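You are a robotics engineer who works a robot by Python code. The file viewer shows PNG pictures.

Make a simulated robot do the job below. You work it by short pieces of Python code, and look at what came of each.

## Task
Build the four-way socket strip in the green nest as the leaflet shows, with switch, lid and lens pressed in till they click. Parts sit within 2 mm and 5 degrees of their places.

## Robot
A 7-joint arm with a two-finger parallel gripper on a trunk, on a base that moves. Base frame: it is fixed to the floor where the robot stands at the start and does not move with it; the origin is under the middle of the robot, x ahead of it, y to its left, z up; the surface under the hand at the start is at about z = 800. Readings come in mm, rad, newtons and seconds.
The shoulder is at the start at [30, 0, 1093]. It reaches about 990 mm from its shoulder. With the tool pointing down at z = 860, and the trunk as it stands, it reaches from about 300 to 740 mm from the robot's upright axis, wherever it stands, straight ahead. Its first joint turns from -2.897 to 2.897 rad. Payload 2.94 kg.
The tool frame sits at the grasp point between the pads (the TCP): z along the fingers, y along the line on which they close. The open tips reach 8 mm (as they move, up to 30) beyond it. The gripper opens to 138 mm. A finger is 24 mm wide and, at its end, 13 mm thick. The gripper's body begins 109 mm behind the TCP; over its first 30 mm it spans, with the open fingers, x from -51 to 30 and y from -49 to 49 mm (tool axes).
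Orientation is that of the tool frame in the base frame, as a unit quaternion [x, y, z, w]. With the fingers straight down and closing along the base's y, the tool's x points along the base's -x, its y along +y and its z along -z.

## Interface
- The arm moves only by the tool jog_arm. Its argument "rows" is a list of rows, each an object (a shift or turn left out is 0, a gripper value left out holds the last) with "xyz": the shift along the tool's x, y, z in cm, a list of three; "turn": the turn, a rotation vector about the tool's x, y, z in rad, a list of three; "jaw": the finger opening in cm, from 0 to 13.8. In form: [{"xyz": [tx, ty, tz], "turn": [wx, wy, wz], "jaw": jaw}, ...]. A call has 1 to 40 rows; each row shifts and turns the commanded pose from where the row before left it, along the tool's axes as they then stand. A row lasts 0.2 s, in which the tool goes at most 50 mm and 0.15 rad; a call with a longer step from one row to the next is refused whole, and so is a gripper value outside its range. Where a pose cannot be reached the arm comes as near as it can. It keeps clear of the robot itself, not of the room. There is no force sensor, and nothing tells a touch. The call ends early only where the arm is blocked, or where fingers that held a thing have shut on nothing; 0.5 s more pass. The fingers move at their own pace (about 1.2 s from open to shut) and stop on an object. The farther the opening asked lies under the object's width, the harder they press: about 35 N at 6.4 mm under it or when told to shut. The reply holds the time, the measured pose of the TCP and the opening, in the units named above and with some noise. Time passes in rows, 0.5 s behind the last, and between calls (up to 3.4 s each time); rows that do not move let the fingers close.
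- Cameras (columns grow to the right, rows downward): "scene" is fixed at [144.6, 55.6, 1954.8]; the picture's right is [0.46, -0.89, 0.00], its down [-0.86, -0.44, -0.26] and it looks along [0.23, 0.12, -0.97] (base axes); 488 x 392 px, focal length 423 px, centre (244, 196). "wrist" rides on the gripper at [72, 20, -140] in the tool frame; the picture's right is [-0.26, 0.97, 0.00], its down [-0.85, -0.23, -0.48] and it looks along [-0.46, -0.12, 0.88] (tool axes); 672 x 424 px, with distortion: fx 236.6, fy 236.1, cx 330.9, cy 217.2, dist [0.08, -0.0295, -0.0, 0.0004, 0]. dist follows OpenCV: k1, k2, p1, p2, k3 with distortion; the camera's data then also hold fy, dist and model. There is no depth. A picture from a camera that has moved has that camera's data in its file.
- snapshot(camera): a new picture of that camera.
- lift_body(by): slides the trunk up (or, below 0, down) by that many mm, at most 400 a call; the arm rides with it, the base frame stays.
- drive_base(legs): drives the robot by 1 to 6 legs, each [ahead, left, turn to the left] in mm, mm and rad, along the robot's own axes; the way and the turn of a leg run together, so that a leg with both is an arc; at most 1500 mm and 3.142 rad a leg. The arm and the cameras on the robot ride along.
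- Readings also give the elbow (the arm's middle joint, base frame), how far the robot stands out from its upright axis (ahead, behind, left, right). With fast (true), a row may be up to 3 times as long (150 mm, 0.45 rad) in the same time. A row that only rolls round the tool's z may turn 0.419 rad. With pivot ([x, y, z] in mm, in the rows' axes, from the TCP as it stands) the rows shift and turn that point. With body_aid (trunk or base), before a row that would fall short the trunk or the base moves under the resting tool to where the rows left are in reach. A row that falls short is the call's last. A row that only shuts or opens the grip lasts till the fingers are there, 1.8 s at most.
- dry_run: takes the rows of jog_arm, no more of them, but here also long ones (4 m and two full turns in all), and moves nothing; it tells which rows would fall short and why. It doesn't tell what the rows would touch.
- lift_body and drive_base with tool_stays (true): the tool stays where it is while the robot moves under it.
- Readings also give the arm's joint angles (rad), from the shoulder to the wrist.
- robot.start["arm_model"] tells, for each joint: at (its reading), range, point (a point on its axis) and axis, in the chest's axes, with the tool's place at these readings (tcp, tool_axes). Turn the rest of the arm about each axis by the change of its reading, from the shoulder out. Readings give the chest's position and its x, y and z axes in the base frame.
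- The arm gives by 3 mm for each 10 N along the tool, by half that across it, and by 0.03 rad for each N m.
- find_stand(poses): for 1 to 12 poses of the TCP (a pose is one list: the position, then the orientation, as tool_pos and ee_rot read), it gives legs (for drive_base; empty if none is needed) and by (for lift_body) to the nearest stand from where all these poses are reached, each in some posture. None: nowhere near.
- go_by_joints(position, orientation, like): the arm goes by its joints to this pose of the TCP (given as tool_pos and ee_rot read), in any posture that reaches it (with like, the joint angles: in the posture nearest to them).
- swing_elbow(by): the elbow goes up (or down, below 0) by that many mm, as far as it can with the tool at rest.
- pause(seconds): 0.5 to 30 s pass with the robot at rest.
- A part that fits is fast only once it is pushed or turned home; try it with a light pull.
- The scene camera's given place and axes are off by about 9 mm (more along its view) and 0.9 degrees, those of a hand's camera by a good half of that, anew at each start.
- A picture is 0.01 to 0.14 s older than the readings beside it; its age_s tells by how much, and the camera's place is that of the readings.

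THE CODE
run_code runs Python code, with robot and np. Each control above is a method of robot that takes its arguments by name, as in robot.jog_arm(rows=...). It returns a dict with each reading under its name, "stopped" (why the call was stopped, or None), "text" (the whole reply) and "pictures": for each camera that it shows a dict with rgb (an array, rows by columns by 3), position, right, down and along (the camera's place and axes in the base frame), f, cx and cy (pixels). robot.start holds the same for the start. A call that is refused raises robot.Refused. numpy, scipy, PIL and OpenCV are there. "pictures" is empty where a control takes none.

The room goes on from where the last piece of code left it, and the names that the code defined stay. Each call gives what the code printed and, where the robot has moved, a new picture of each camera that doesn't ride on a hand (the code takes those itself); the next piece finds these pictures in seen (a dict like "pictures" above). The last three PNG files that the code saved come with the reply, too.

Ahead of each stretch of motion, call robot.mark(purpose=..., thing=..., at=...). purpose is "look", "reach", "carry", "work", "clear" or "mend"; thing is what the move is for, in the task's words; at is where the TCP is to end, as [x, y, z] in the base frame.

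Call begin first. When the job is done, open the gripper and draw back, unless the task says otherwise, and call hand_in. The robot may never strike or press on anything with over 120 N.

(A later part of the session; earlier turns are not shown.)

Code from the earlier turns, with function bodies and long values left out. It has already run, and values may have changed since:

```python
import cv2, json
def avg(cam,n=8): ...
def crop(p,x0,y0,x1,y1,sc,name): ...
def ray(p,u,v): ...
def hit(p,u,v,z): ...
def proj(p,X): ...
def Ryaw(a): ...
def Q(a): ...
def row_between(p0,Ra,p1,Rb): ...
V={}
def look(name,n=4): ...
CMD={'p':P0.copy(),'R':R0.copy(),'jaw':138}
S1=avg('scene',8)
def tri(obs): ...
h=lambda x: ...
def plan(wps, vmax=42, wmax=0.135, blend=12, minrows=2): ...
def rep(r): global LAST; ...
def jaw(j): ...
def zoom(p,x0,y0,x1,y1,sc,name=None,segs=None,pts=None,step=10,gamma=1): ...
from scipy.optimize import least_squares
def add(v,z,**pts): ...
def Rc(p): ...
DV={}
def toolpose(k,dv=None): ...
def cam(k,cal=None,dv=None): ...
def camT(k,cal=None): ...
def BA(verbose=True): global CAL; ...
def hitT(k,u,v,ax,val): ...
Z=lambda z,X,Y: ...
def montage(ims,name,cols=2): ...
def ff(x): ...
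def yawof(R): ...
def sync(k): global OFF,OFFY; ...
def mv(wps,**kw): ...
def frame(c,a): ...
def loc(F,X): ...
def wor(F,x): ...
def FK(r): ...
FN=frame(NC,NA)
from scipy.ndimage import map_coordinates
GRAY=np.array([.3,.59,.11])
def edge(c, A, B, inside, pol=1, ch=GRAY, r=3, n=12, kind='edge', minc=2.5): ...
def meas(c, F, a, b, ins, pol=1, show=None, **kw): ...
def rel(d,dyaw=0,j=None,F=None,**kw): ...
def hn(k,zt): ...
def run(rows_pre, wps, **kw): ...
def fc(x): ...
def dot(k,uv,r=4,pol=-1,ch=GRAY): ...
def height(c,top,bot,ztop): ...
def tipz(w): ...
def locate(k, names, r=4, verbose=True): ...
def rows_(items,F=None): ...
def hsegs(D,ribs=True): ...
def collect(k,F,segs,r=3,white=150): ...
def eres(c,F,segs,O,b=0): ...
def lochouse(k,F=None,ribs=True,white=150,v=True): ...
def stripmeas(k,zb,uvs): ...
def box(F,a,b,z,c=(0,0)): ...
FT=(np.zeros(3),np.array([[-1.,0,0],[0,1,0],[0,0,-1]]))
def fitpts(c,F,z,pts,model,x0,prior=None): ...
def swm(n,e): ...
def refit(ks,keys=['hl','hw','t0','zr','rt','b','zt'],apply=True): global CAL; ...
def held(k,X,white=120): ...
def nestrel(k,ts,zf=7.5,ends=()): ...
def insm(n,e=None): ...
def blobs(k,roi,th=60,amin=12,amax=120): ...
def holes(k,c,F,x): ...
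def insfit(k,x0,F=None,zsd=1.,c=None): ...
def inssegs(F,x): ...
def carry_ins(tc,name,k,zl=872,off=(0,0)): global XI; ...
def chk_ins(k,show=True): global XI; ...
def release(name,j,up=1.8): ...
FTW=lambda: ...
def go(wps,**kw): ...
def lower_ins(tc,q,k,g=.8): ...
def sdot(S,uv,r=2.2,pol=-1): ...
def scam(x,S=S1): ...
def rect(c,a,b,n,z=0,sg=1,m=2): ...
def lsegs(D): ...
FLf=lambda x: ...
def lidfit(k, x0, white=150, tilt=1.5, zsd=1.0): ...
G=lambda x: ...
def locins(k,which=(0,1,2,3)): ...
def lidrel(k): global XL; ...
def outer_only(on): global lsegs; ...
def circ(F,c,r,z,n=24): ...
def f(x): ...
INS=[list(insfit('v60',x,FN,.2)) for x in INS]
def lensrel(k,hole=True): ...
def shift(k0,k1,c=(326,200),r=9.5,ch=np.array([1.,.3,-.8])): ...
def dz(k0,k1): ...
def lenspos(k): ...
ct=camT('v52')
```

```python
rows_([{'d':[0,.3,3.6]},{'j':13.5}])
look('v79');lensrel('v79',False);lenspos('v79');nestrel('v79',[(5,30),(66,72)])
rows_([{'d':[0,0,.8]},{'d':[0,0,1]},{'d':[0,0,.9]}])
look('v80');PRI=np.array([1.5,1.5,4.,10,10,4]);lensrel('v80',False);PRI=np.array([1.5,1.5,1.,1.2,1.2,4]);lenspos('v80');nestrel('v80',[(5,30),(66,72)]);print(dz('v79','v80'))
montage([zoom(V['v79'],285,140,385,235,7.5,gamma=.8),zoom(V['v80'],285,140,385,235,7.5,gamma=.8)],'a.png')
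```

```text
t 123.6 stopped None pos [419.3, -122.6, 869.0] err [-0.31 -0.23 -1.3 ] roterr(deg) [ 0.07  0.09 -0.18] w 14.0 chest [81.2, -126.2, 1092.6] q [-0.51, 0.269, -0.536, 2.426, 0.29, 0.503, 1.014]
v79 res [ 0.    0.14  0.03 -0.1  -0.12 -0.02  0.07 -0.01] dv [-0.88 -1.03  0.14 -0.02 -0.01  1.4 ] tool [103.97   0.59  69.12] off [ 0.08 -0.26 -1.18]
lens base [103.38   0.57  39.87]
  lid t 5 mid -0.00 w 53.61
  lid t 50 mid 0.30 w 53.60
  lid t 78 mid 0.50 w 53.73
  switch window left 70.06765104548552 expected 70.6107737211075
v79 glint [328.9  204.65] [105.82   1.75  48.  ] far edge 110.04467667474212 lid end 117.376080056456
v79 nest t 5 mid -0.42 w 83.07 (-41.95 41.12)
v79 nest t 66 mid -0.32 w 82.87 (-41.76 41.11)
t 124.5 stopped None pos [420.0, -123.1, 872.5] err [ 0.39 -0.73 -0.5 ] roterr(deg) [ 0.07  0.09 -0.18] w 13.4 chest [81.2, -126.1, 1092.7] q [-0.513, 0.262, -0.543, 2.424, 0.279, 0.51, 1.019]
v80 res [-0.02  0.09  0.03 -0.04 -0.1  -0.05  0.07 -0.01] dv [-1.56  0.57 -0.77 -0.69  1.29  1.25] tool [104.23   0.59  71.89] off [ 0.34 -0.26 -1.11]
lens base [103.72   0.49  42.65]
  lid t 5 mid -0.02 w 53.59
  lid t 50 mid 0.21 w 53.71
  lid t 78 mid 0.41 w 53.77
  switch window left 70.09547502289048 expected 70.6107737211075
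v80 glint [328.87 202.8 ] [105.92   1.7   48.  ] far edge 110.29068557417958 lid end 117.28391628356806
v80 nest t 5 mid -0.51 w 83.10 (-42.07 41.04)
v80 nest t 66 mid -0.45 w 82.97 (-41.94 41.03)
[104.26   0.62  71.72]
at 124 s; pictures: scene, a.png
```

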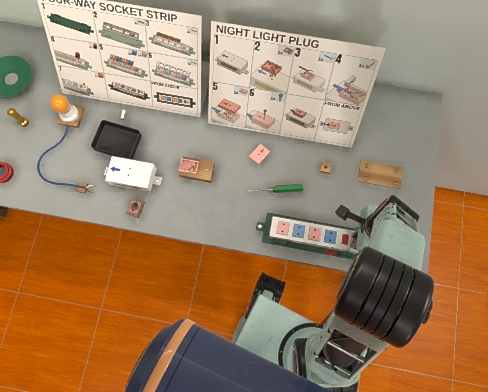

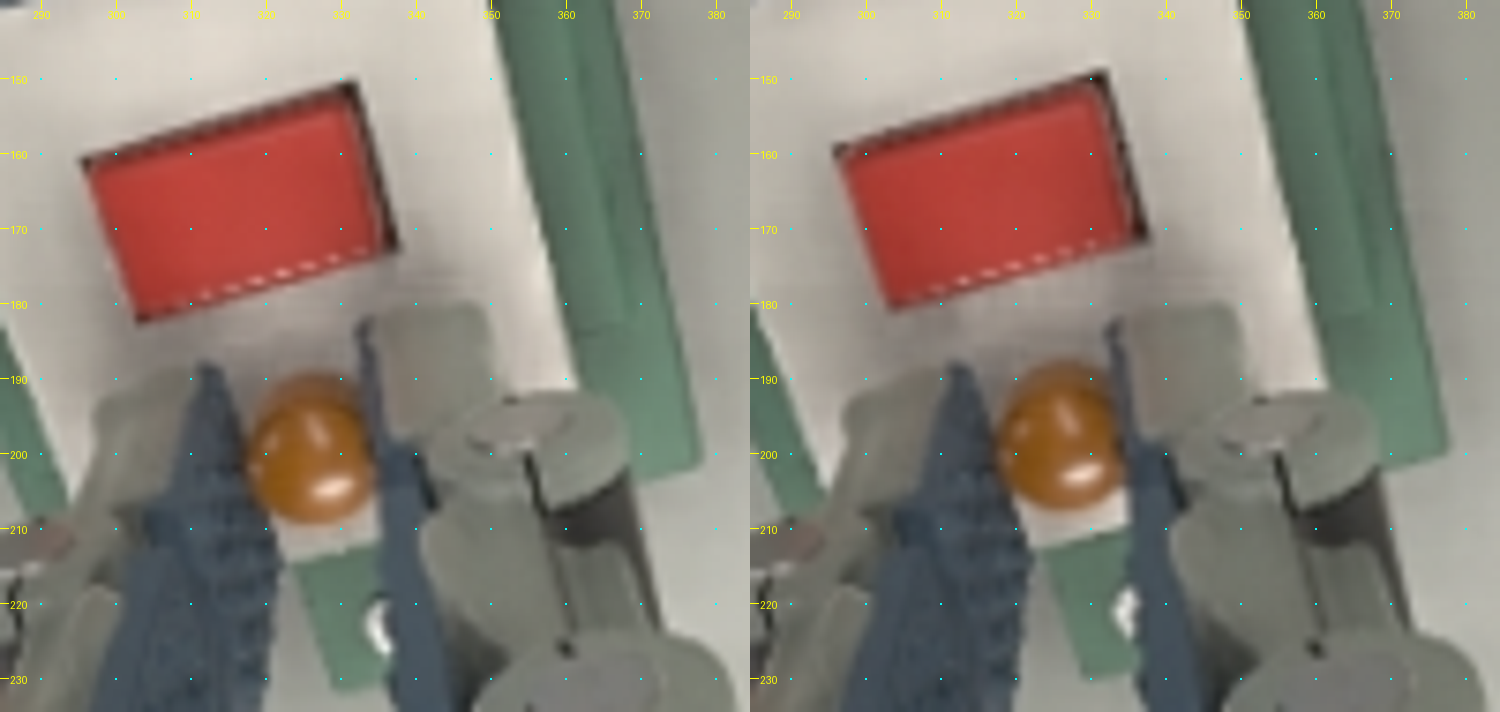

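```python
def shift2(k0,k1,box_,x0=(0,0)):
    hp=lambda k:(lambda g:cv2.GaussianBlur(g,(0,0),.8)-cv2.GaussianBlur(g,(0,0),3))(np.log(V[k]['rgb'][...,0].astype(float)+20))
    a,b=hp(k0),hp(k1);X,Y=np.meshgrid(np.arange(box_[0],box_[2],.5),np.arange(box_[1],box_[3],.5));X=X.ravel();Y=Y.ravel();A=map_coordinates(a,[Y,X],order=3)
    return least_squares(lambda x:map_coordinates(b,[Y+x[1],X+x[0]],order=3)*x[2]-A,[*x0,1]).x[:2]
for k in['v69','v70','v79','v80']:
    print(k,'R tip',shift2('v72',k,(334,183,352,196)),'L tip',shift2('v72',k,(295,189,314,203)),'R hinge',shift2('v72',k,(348,226,380,244)),'L hinge',shift2('v72',k,(262,246,290,268)))
montage([zoom(V[k],295,178,355,218,12,gamma=.7) for k in['v72','v79','v70','v80']],'a.png')
```

```text
v69 R tip [ 0.02 -0.01] L tip [-0.05  0.09] R hinge [ 0.01 -0.01] L hinge [-0.02 -0.01]
v70 R tip [0.01 0.  ] L tip [ 0.08 -0.02] R hinge [ 0.02 -0.  ] L hinge [-0.   -0.01]
v79 R tip [ 0.87 -0.54] L tip [-0.71 -0.01] R hinge [ 1.3  -0.46] L hinge [-1.19  0.11]
v80 R tip [ 0.87 -0.42] L tip [-0.58 -0.06] R hinge [ 1.28 -0.46] L hinge [-1.14  0.1 ]
at 124 s; pictures: a.png
```

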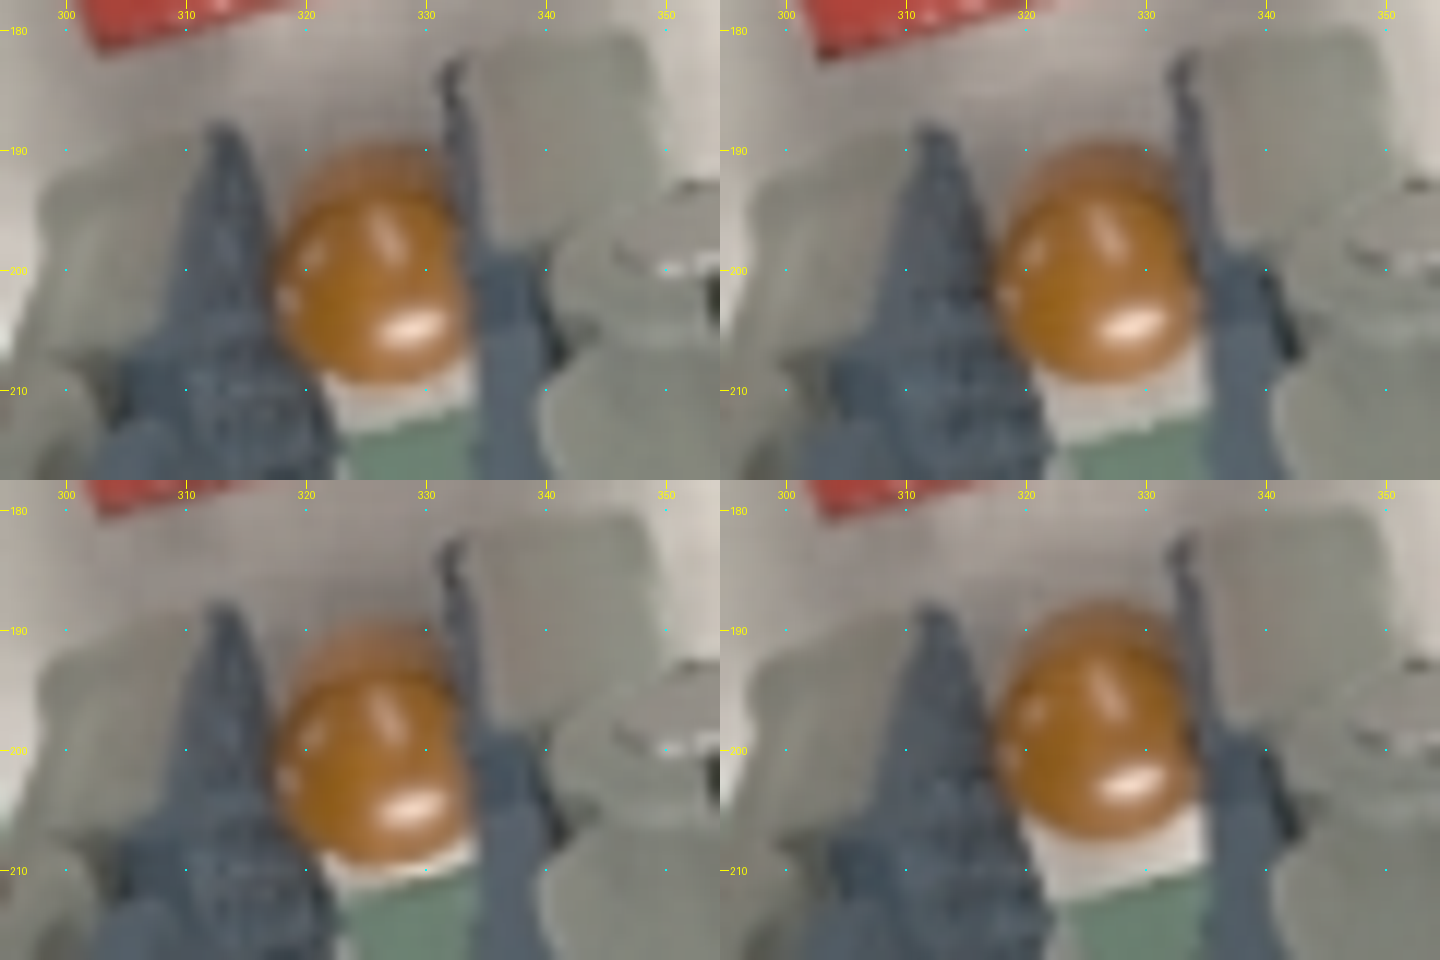

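```python
rows_([{'j':17.5},{'d':[0,0,-1.6]},{},{'j':12.1}])
look('v81');lensrel('v81',False);lenspos('v81');nestrel('v81',[(5,30),(66,72)])
k='v81';print(k,'R tip',shift2('v72',k,(334,183,352,196)),'L tip',shift2('v72',k,(295,189,314,203)),'R hinge',shift2('v72',k,(348,226,380,244)),'L hinge',shift2('v72',k,(262,246,290,268)))
```

```text
t 125.7 stopped None pos [419.8, -121.3, 871.2] err [ 0.19  1.07 -0.2 ] roterr(deg) [ 0.09 -0.07 -0.18] w 13.4 chest [81.2, -126.2, 1092.7] q [-0.515, 0.264, -0.541, 2.426, 0.281, 0.508, 1.021]
v81 res [-0.04  0.09  0.06 -0.08 -0.13 -0.    0.09  0.01] dv [-0.87 -1.16  0.76  0.05  0.04  0.57] tool [103.57   0.51  71.06] off [-0.33 -0.34 -0.34]
lens base [103.03   0.52  41.81]
  lid t 5 mid 0.01 w 53.53
  lid t 50 mid 0.25 w 53.64
  lid t 78 mid 0.53 w 53.66
  switch window left 70.02343095045043 expected 70.6107737211075
v81 glint [329.08 203.92] [105.8    1.73  48.  ] far edge 110.12111292919117 lid end 117.14791616466135
v81 nest t 5 mid -0.32 w 82.96 (-41.80 41.16)
v81 nest t 66 mid -0.20 w 82.78 (-41.59 41.19)
v81 R tip [ 0.38 -0.22] L tip [-0.19 -0.11] R hinge [ 0.62 -0.27] L hinge [-0.56 -0.  ]
at 126 s; pictures: scene
```

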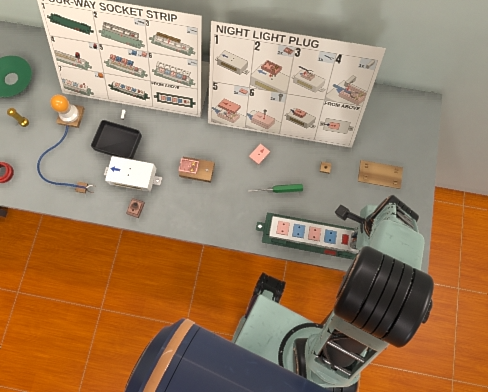

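```python
rows_([{'d':[0,0,.6]},{'d':[0,0,.7]},{'d':[0,0,.6]},{'d':[0,0,.5]}])
look('v82');PRI=np.array([1.5,1.5,4.,10,10,4]);lensrel('v82',False);PRI=np.array([1.5,1.5,1.,1.2,1.2,4]);lenspos('v82');nestrel('v82',[(5,30),(66,72)])
k='v82';print('R hinge',shift2('v72',k,(348,226,380,244)),'L hinge',shift2('v72',k,(262,246,290,268)))
print('switch in picture',shift2('v81',k,(293,147,340,180)),'blue',shift2('v81',k,(275,95,335,143)),'lens',shift2('v81',k,(321,194,332,209)),'nest corner',shift2('v81',k,(370,185,382,206)),'nest wall',shift2('v81',k,(352,128,368,142)))
montage([zoom(V['v81'],285,140,385,235,7.5,gamma=.8),zoom(V['v82'],285,140,385,235,7.5,gamma=.8)],'a.png')
```

```text
t 126.7 stopped None pos [420.5, -121.1, 873.2] err [ 0.89  1.27 -0.6 ] roterr(deg) [-0.02  0.16 -0.27] w 13.4 chest [81.2, -126.1, 1092.7] q [-0.518, 0.258, -0.543, 2.426, 0.276, 0.511, 1.026]
v82 res [-0.06  0.12  0.03 -0.05 -0.06 -0.05  0.09 -0.03] dv [-0.33 -0.34 -1.46 -1.05  0.06  2.32] tool [103.53   0.61  71.82] off [-0.36 -0.24 -1.98]
lens base [103.04   0.54  42.57]
  lid t 5 mid -0.01 w 53.61
  lid t 50 mid 0.18 w 53.78
  lid t 78 mid 0.42 w 53.88
  switch window left 70.16254301569595 expected 70.6107737211075
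v82 glint [329.12 203.92] [106.15   1.69  48.  ] far edge 110.459054437062 lid end 117.55469791749847
v82 nest t 5 mid -0.30 w 82.86 (-41.73 41.13)
v82 nest t 66 mid -0.20 w 82.77 (-41.59 41.19)
R hinge [ 0.61 -0.28] L hinge [-0.57  0.01]
switch in picture [-0.01 -0.04] blue [ 0.05 -0.05] lens [0.02 0.01] nest corner [-0.06 -0.27] nest wall [-0.   -0.04]
at 127 s; pictures: scene, a.png
```

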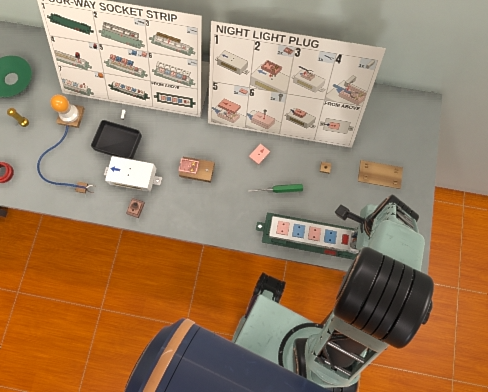

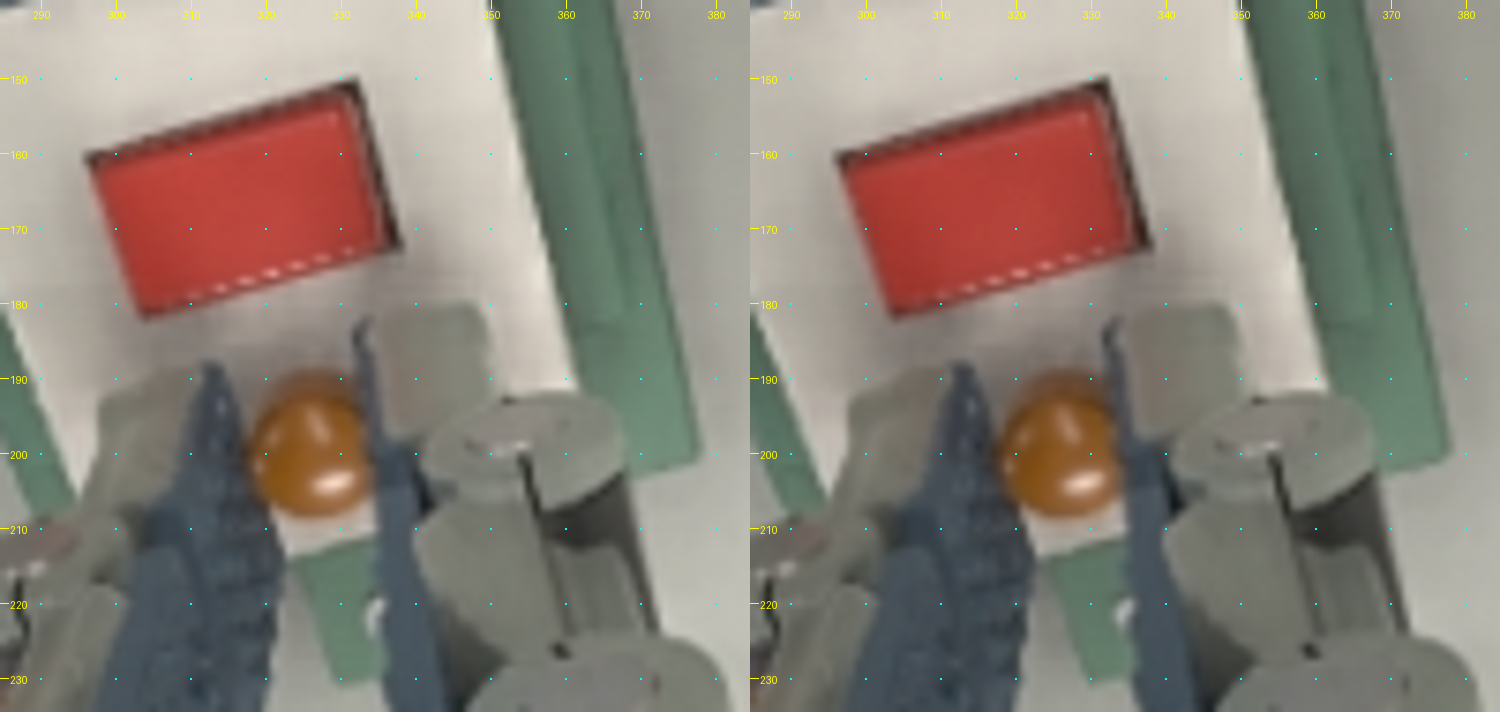

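```python
rows_([{'d':[0,0,.6]},{'d':[0,0,.8]},{'d':[0,0,.6]}])
look('v83',8)
for k0,k in[('v79','v80'),('v81','v82'),('v81','v83')]:
    print(k0,k,'switch',shift2(k0,k,(293,147,340,180)),'blue',shift2(k0,k,(275,95,335,143)),'pink',shift2(k0,k,(245,10,310,45)),'lens',shift2(k0,k,(321,194,332,206)),'lid end',shift2(k0,k,(325,210.5,333,217))[1:],'nest corner',shift2(k0,k,(370,185,382,206)),'nest wall',shift2(k0,k,(354,128,368,142)))
    print('   lid edges',shift2(k0,k,(238,70,252,85))[0],shift2(k0,k,(331,50,341,65))[0],'nest edges',shift2(k0,k,(228,70,238,85))[0],shift2(k0,k,(346,50,358,65))[0])
montage([zoom(V['v81'],285,140,385,235,7.5,gamma=.8),zoom(V['v83'],285,140,385,235,7.5,gamma=.8)],'a.png')
```

```text
t 127.6 stopped None pos [419.1, -121.0, 874.9] err [-0.51  1.37 -0.9 ] roterr(deg) [-0.02  0.16 -0.27] w 13.4 chest [81.2, -126.1, 1092.7] q [-0.522, 0.255, -0.546, 2.421, 0.271, 0.518, 1.031]
v79 v80 switch [-0.03 -1.36] blue [ 0.32 -1.03] pink [0.94 0.23] lens [-0.18 -1.76] lid end [-1.86] nest corner [-0.47 -1.46] nest wall [-0.4  -0.98]
   lid edges 1.9186361531940823 0.04260170970070965 nest edges 0.2863216169059713 0.08580969010771045
v81 v82 switch [-0.01 -0.04] blue [ 0.05 -0.05] pink [0.22 0.23] lens [0.03 0.  ] lid end [0.04] nest corner [-0.06 -0.27] nest wall [-0.01 -0.06]
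   lid edges 0.8312350293385582 -0.11200936859572103 nest edges -0.7808692393637283 0.0077417925831517196
v81 v83 switch [-0.2  -0.04] blue [-0.24  0.03] pink [-0.09  1.07] lens [0.04 0.08] lid end [0.14] nest corner [-1.14 -1.44] nest wall [-1.19 -0.66]
   lid edges 0.0972092793413868 -0.9134981679964359 nest edges 0.2662579833193269 0.029454094014882068
at 128 s; pictures: scene, a.png
```

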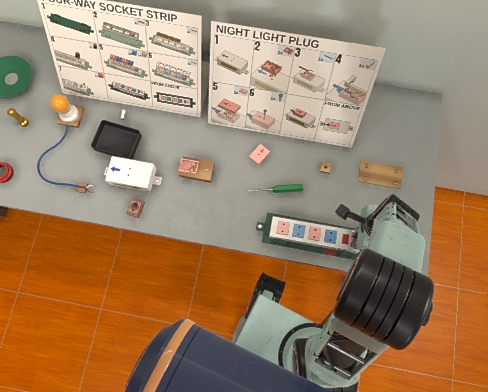

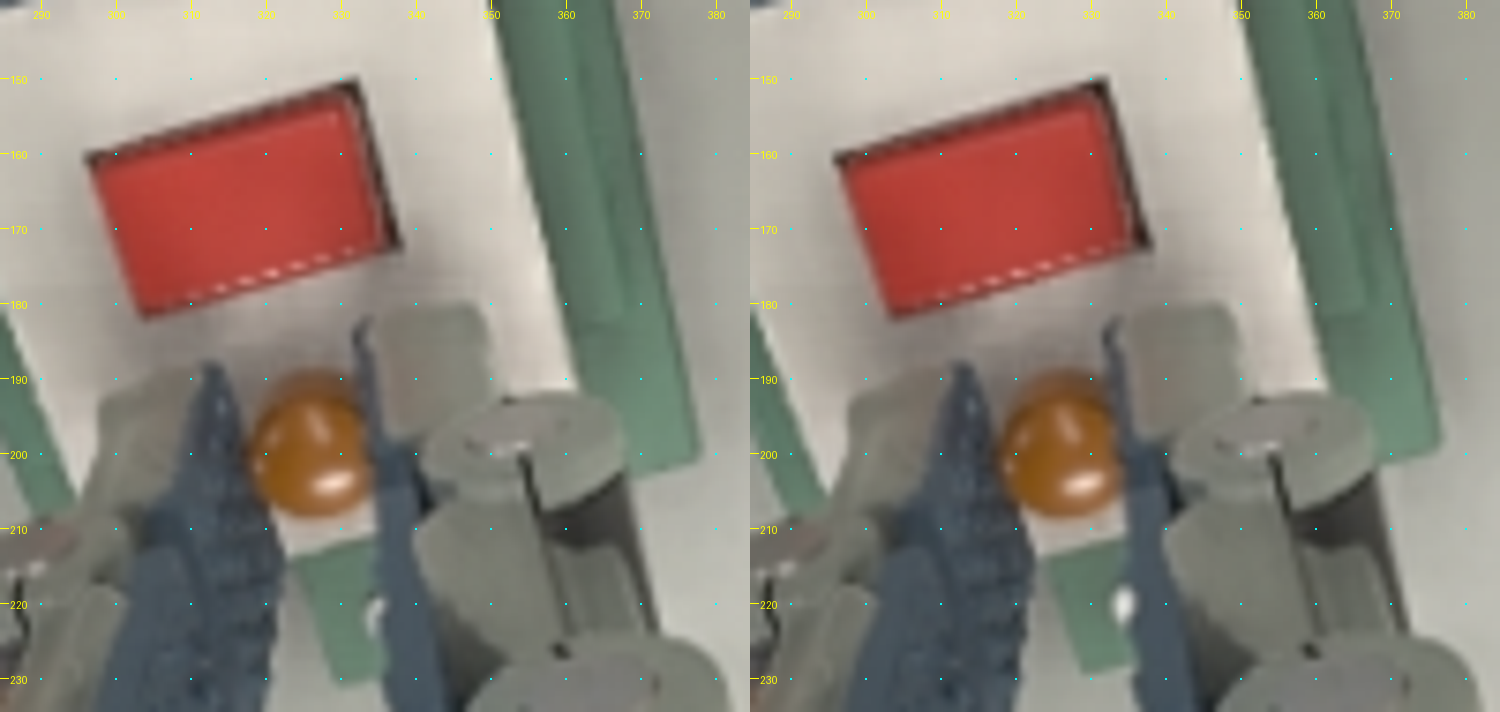

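```python
E=wor(FN,[40,20,190])
robot.mark(purpose='clear',thing='lens',at=[float(v) for v in E])
rows_([{'d':[0,-.3,-1]},{'d':[0,-.2,-1.5]},{'d':[0,0,-1.4]},{'d':[0,0,-.8]},{},{'j':22}])
look('v84');lensrel('v84',False);lenspos('v84');nestrel('v84',[(5,30),(66,72)])
p=CMD['p'].copy()
go([([p[0],p[1],905],None,22),(E,None,90)],vmax=35,blend=10)
look('v85',8);locins('v85');c=cam('v85')
for t0,t1 in[(-112,-80),(-40,-10),(60,110)]:
    a=meas(c,FN,[t0,-27,39],[t1,-27,39],[0,1,0]);b=meas(c,FN,[t0,27,39],[t1,27,39],[0,-1,0]);print('lid t',t0,'mid %.2f w %.2f'%((a+b)/2,b-a))
print('lid ends',meas(c,FN,[-118,-20,39],[-118,20,39],[1,0,0]),meas(c,FN,[118,-20,39],[118,20,39],[-1,0,0]))
nestrel('v85',[(-128,-112),(-60,-30),(0,25)],ends=[(-1,18,38),(1,33,39)])
for x in INS:insfit('v85',x,FN,.2)
zoom(V['v85'],200,0,400,240,6,'a.png',step=1000)
```

```text
t 129.1 stopped None pos [420.4, -123.4, 869.9] err [ 1.26 -0.89 -1.2 ] roterr(deg) [ 0.    0.   -0.27] w 22.1 chest [81.2, -126.2, 1092.7] q [-0.51, 0.267, -0.538, 2.426, 0.286, 0.504, 1.014]
v84 res [-0.08  0.11  0.01 -0.08 -0.05 -0.01  0.13 -0.01] dv [ 0.29 -0.32  0.72  0.1   0.02  3.38] tool [103.61   0.75  70.02] off [-0.28  0.4  -1.08]
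lens base [103.08   0.73  40.77]
  lid t 5 mid 0.01 w 53.53
  lid t 50 mid 0.26 w 53.60
  lid t 78 mid 0.40 w 53.71
  switch window left 70.09246882101877 expected 70.6107737211075
v84 glint [328.7  204.59] [105.82   1.66  48.  ] far edge 110.03904081877803 lid end 117.28534443314528
v84 nest t 5 mid -0.21 w 83.02 (-41.72 41.30)
v84 nest t 66 mid -0.08 w 82.84 (-41.50 41.34)
t 130.8 stopped None pos [420.4, -56.0, 989.9] err [ 0.78 -0.33 -0.1 ] roterr(deg) [-0.34  0.11 -0.02] w 89.8 chest [81.1, -126.2, 1092.7] q [-0.74, -0.035, -0.506, 2.279, -0.026, 0.895, 1.525]
v85 res [-0.02 -0.03  0.02  0.01  0.03  0.05  0.03  0.01 -0.03  0.11 -0.11 -0.
 -0.01 -0.08  0.06 -0.07] dv [-1.09 -1.05 -0.33 -0.06  0.11  1.1 ] tool [ 40.18  19.47 189.32] off [ 0.18 -0.53 -0.68]
lid t -112 mid 0.35 w 55.17
lid t -40 mid 0.58 w 55.16
lid t 60 mid 0.40 w 53.99
lid ends nan 117.37514039546923
v85 nest t -128 mid nan w nan (-41.81 nan)
v85 nest t -60 mid 0.08 w 83.51 (-41.68 41.83)
v85 nest t 0 mid 0.05 w 83.64 (-41.77 41.87)
  end nan
  end 133.68768929843253
v85 insert [-85.9  -0.3  25.1   0.4]
v85 insert [-44.05  -0.15  25.16   0.05]
v85 insert [-2.23  0.05 25.18  0.03]
v85 insert [39.68 -0.21 25.2   0.34]
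at 131 s; pictures: scene, a.png
```

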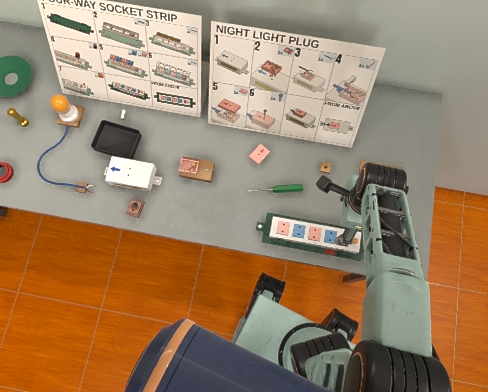

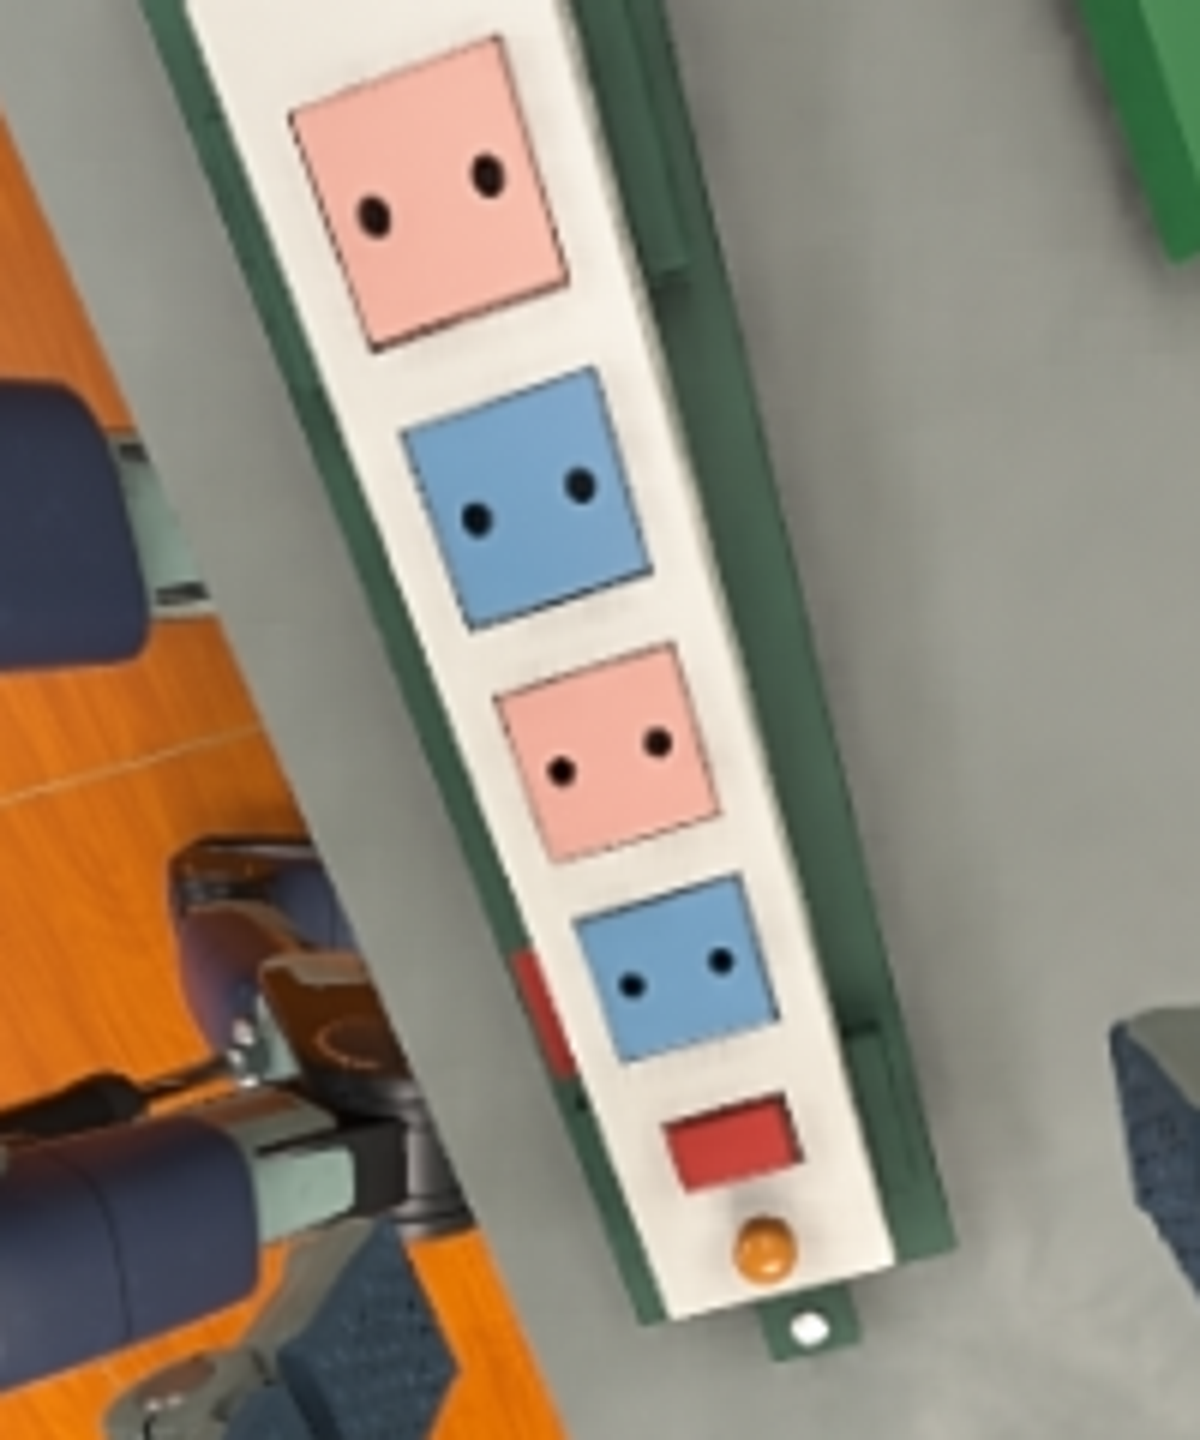

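```python
S3=avg('scene',8)
montage([zoom(S1,0,60,460,290,3,step=1000),zoom(S3,0,60,460,290,3,step=1000)],'a.png',1)
```

```text
at 131 s; pictures: a.png
```

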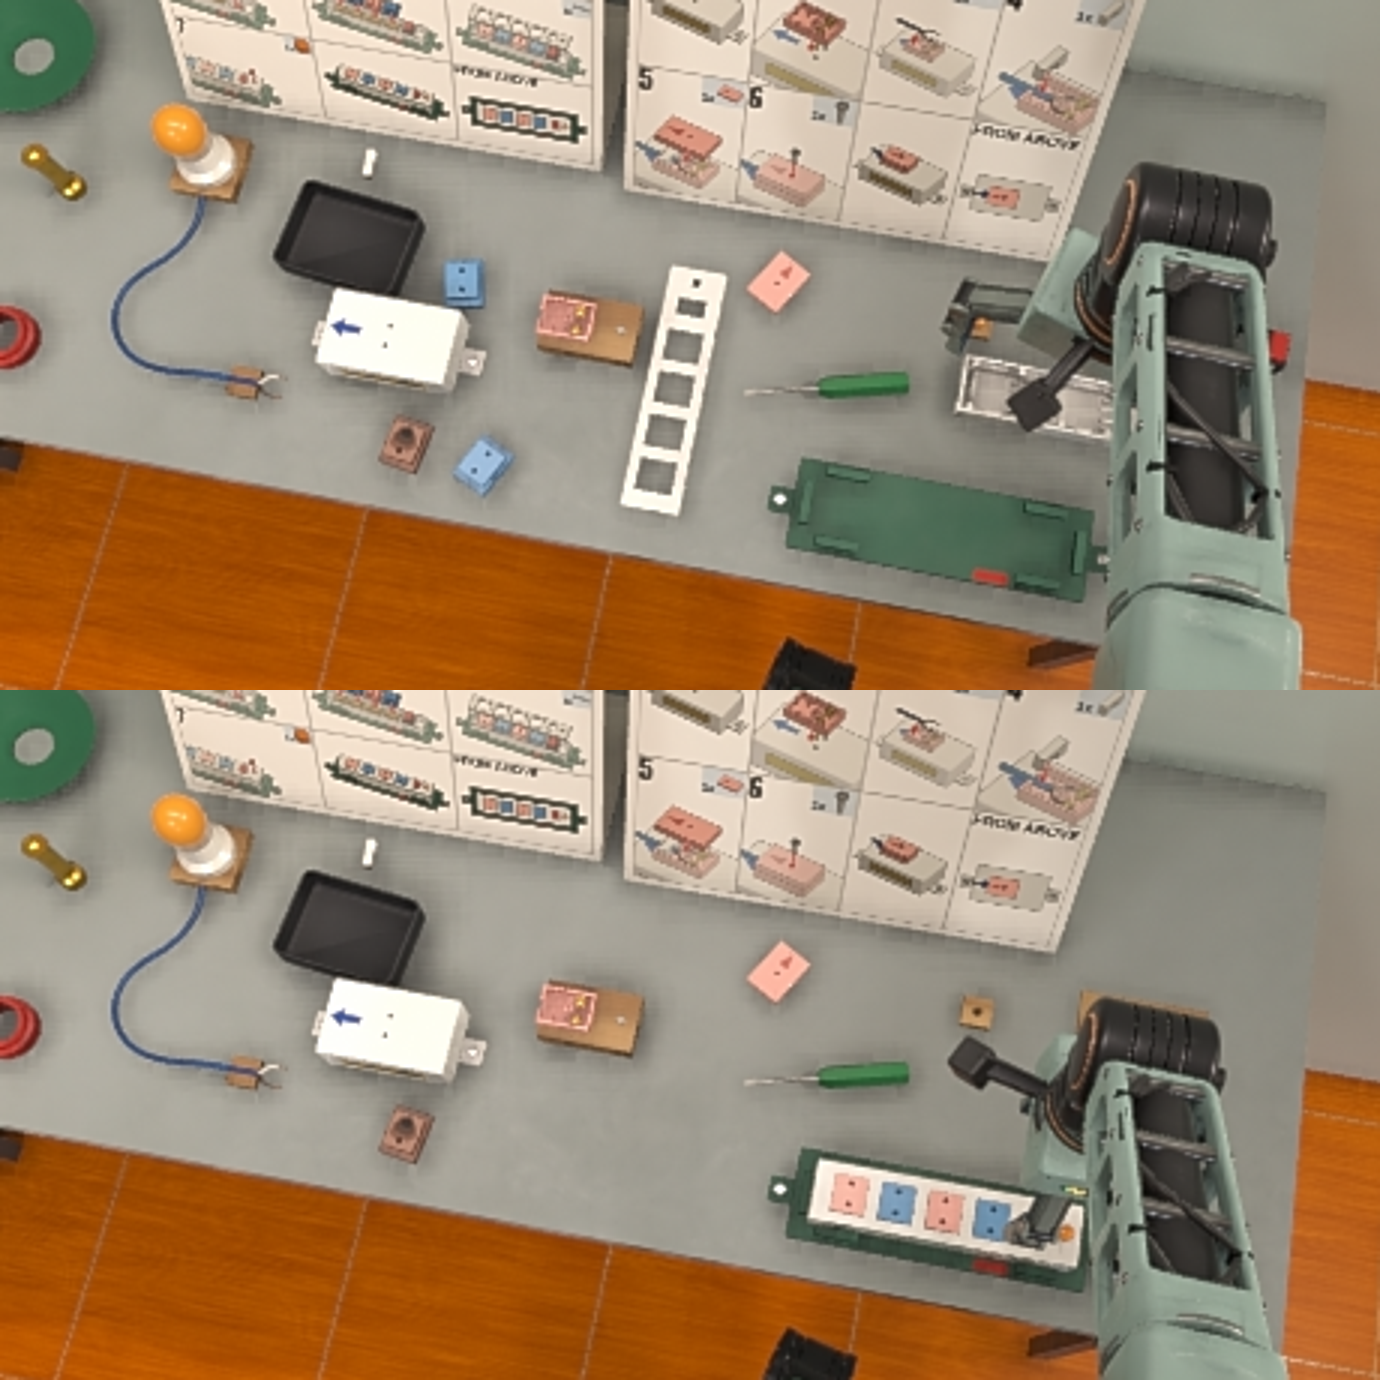

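Request:
hand_in()

```text
Handed in.
```

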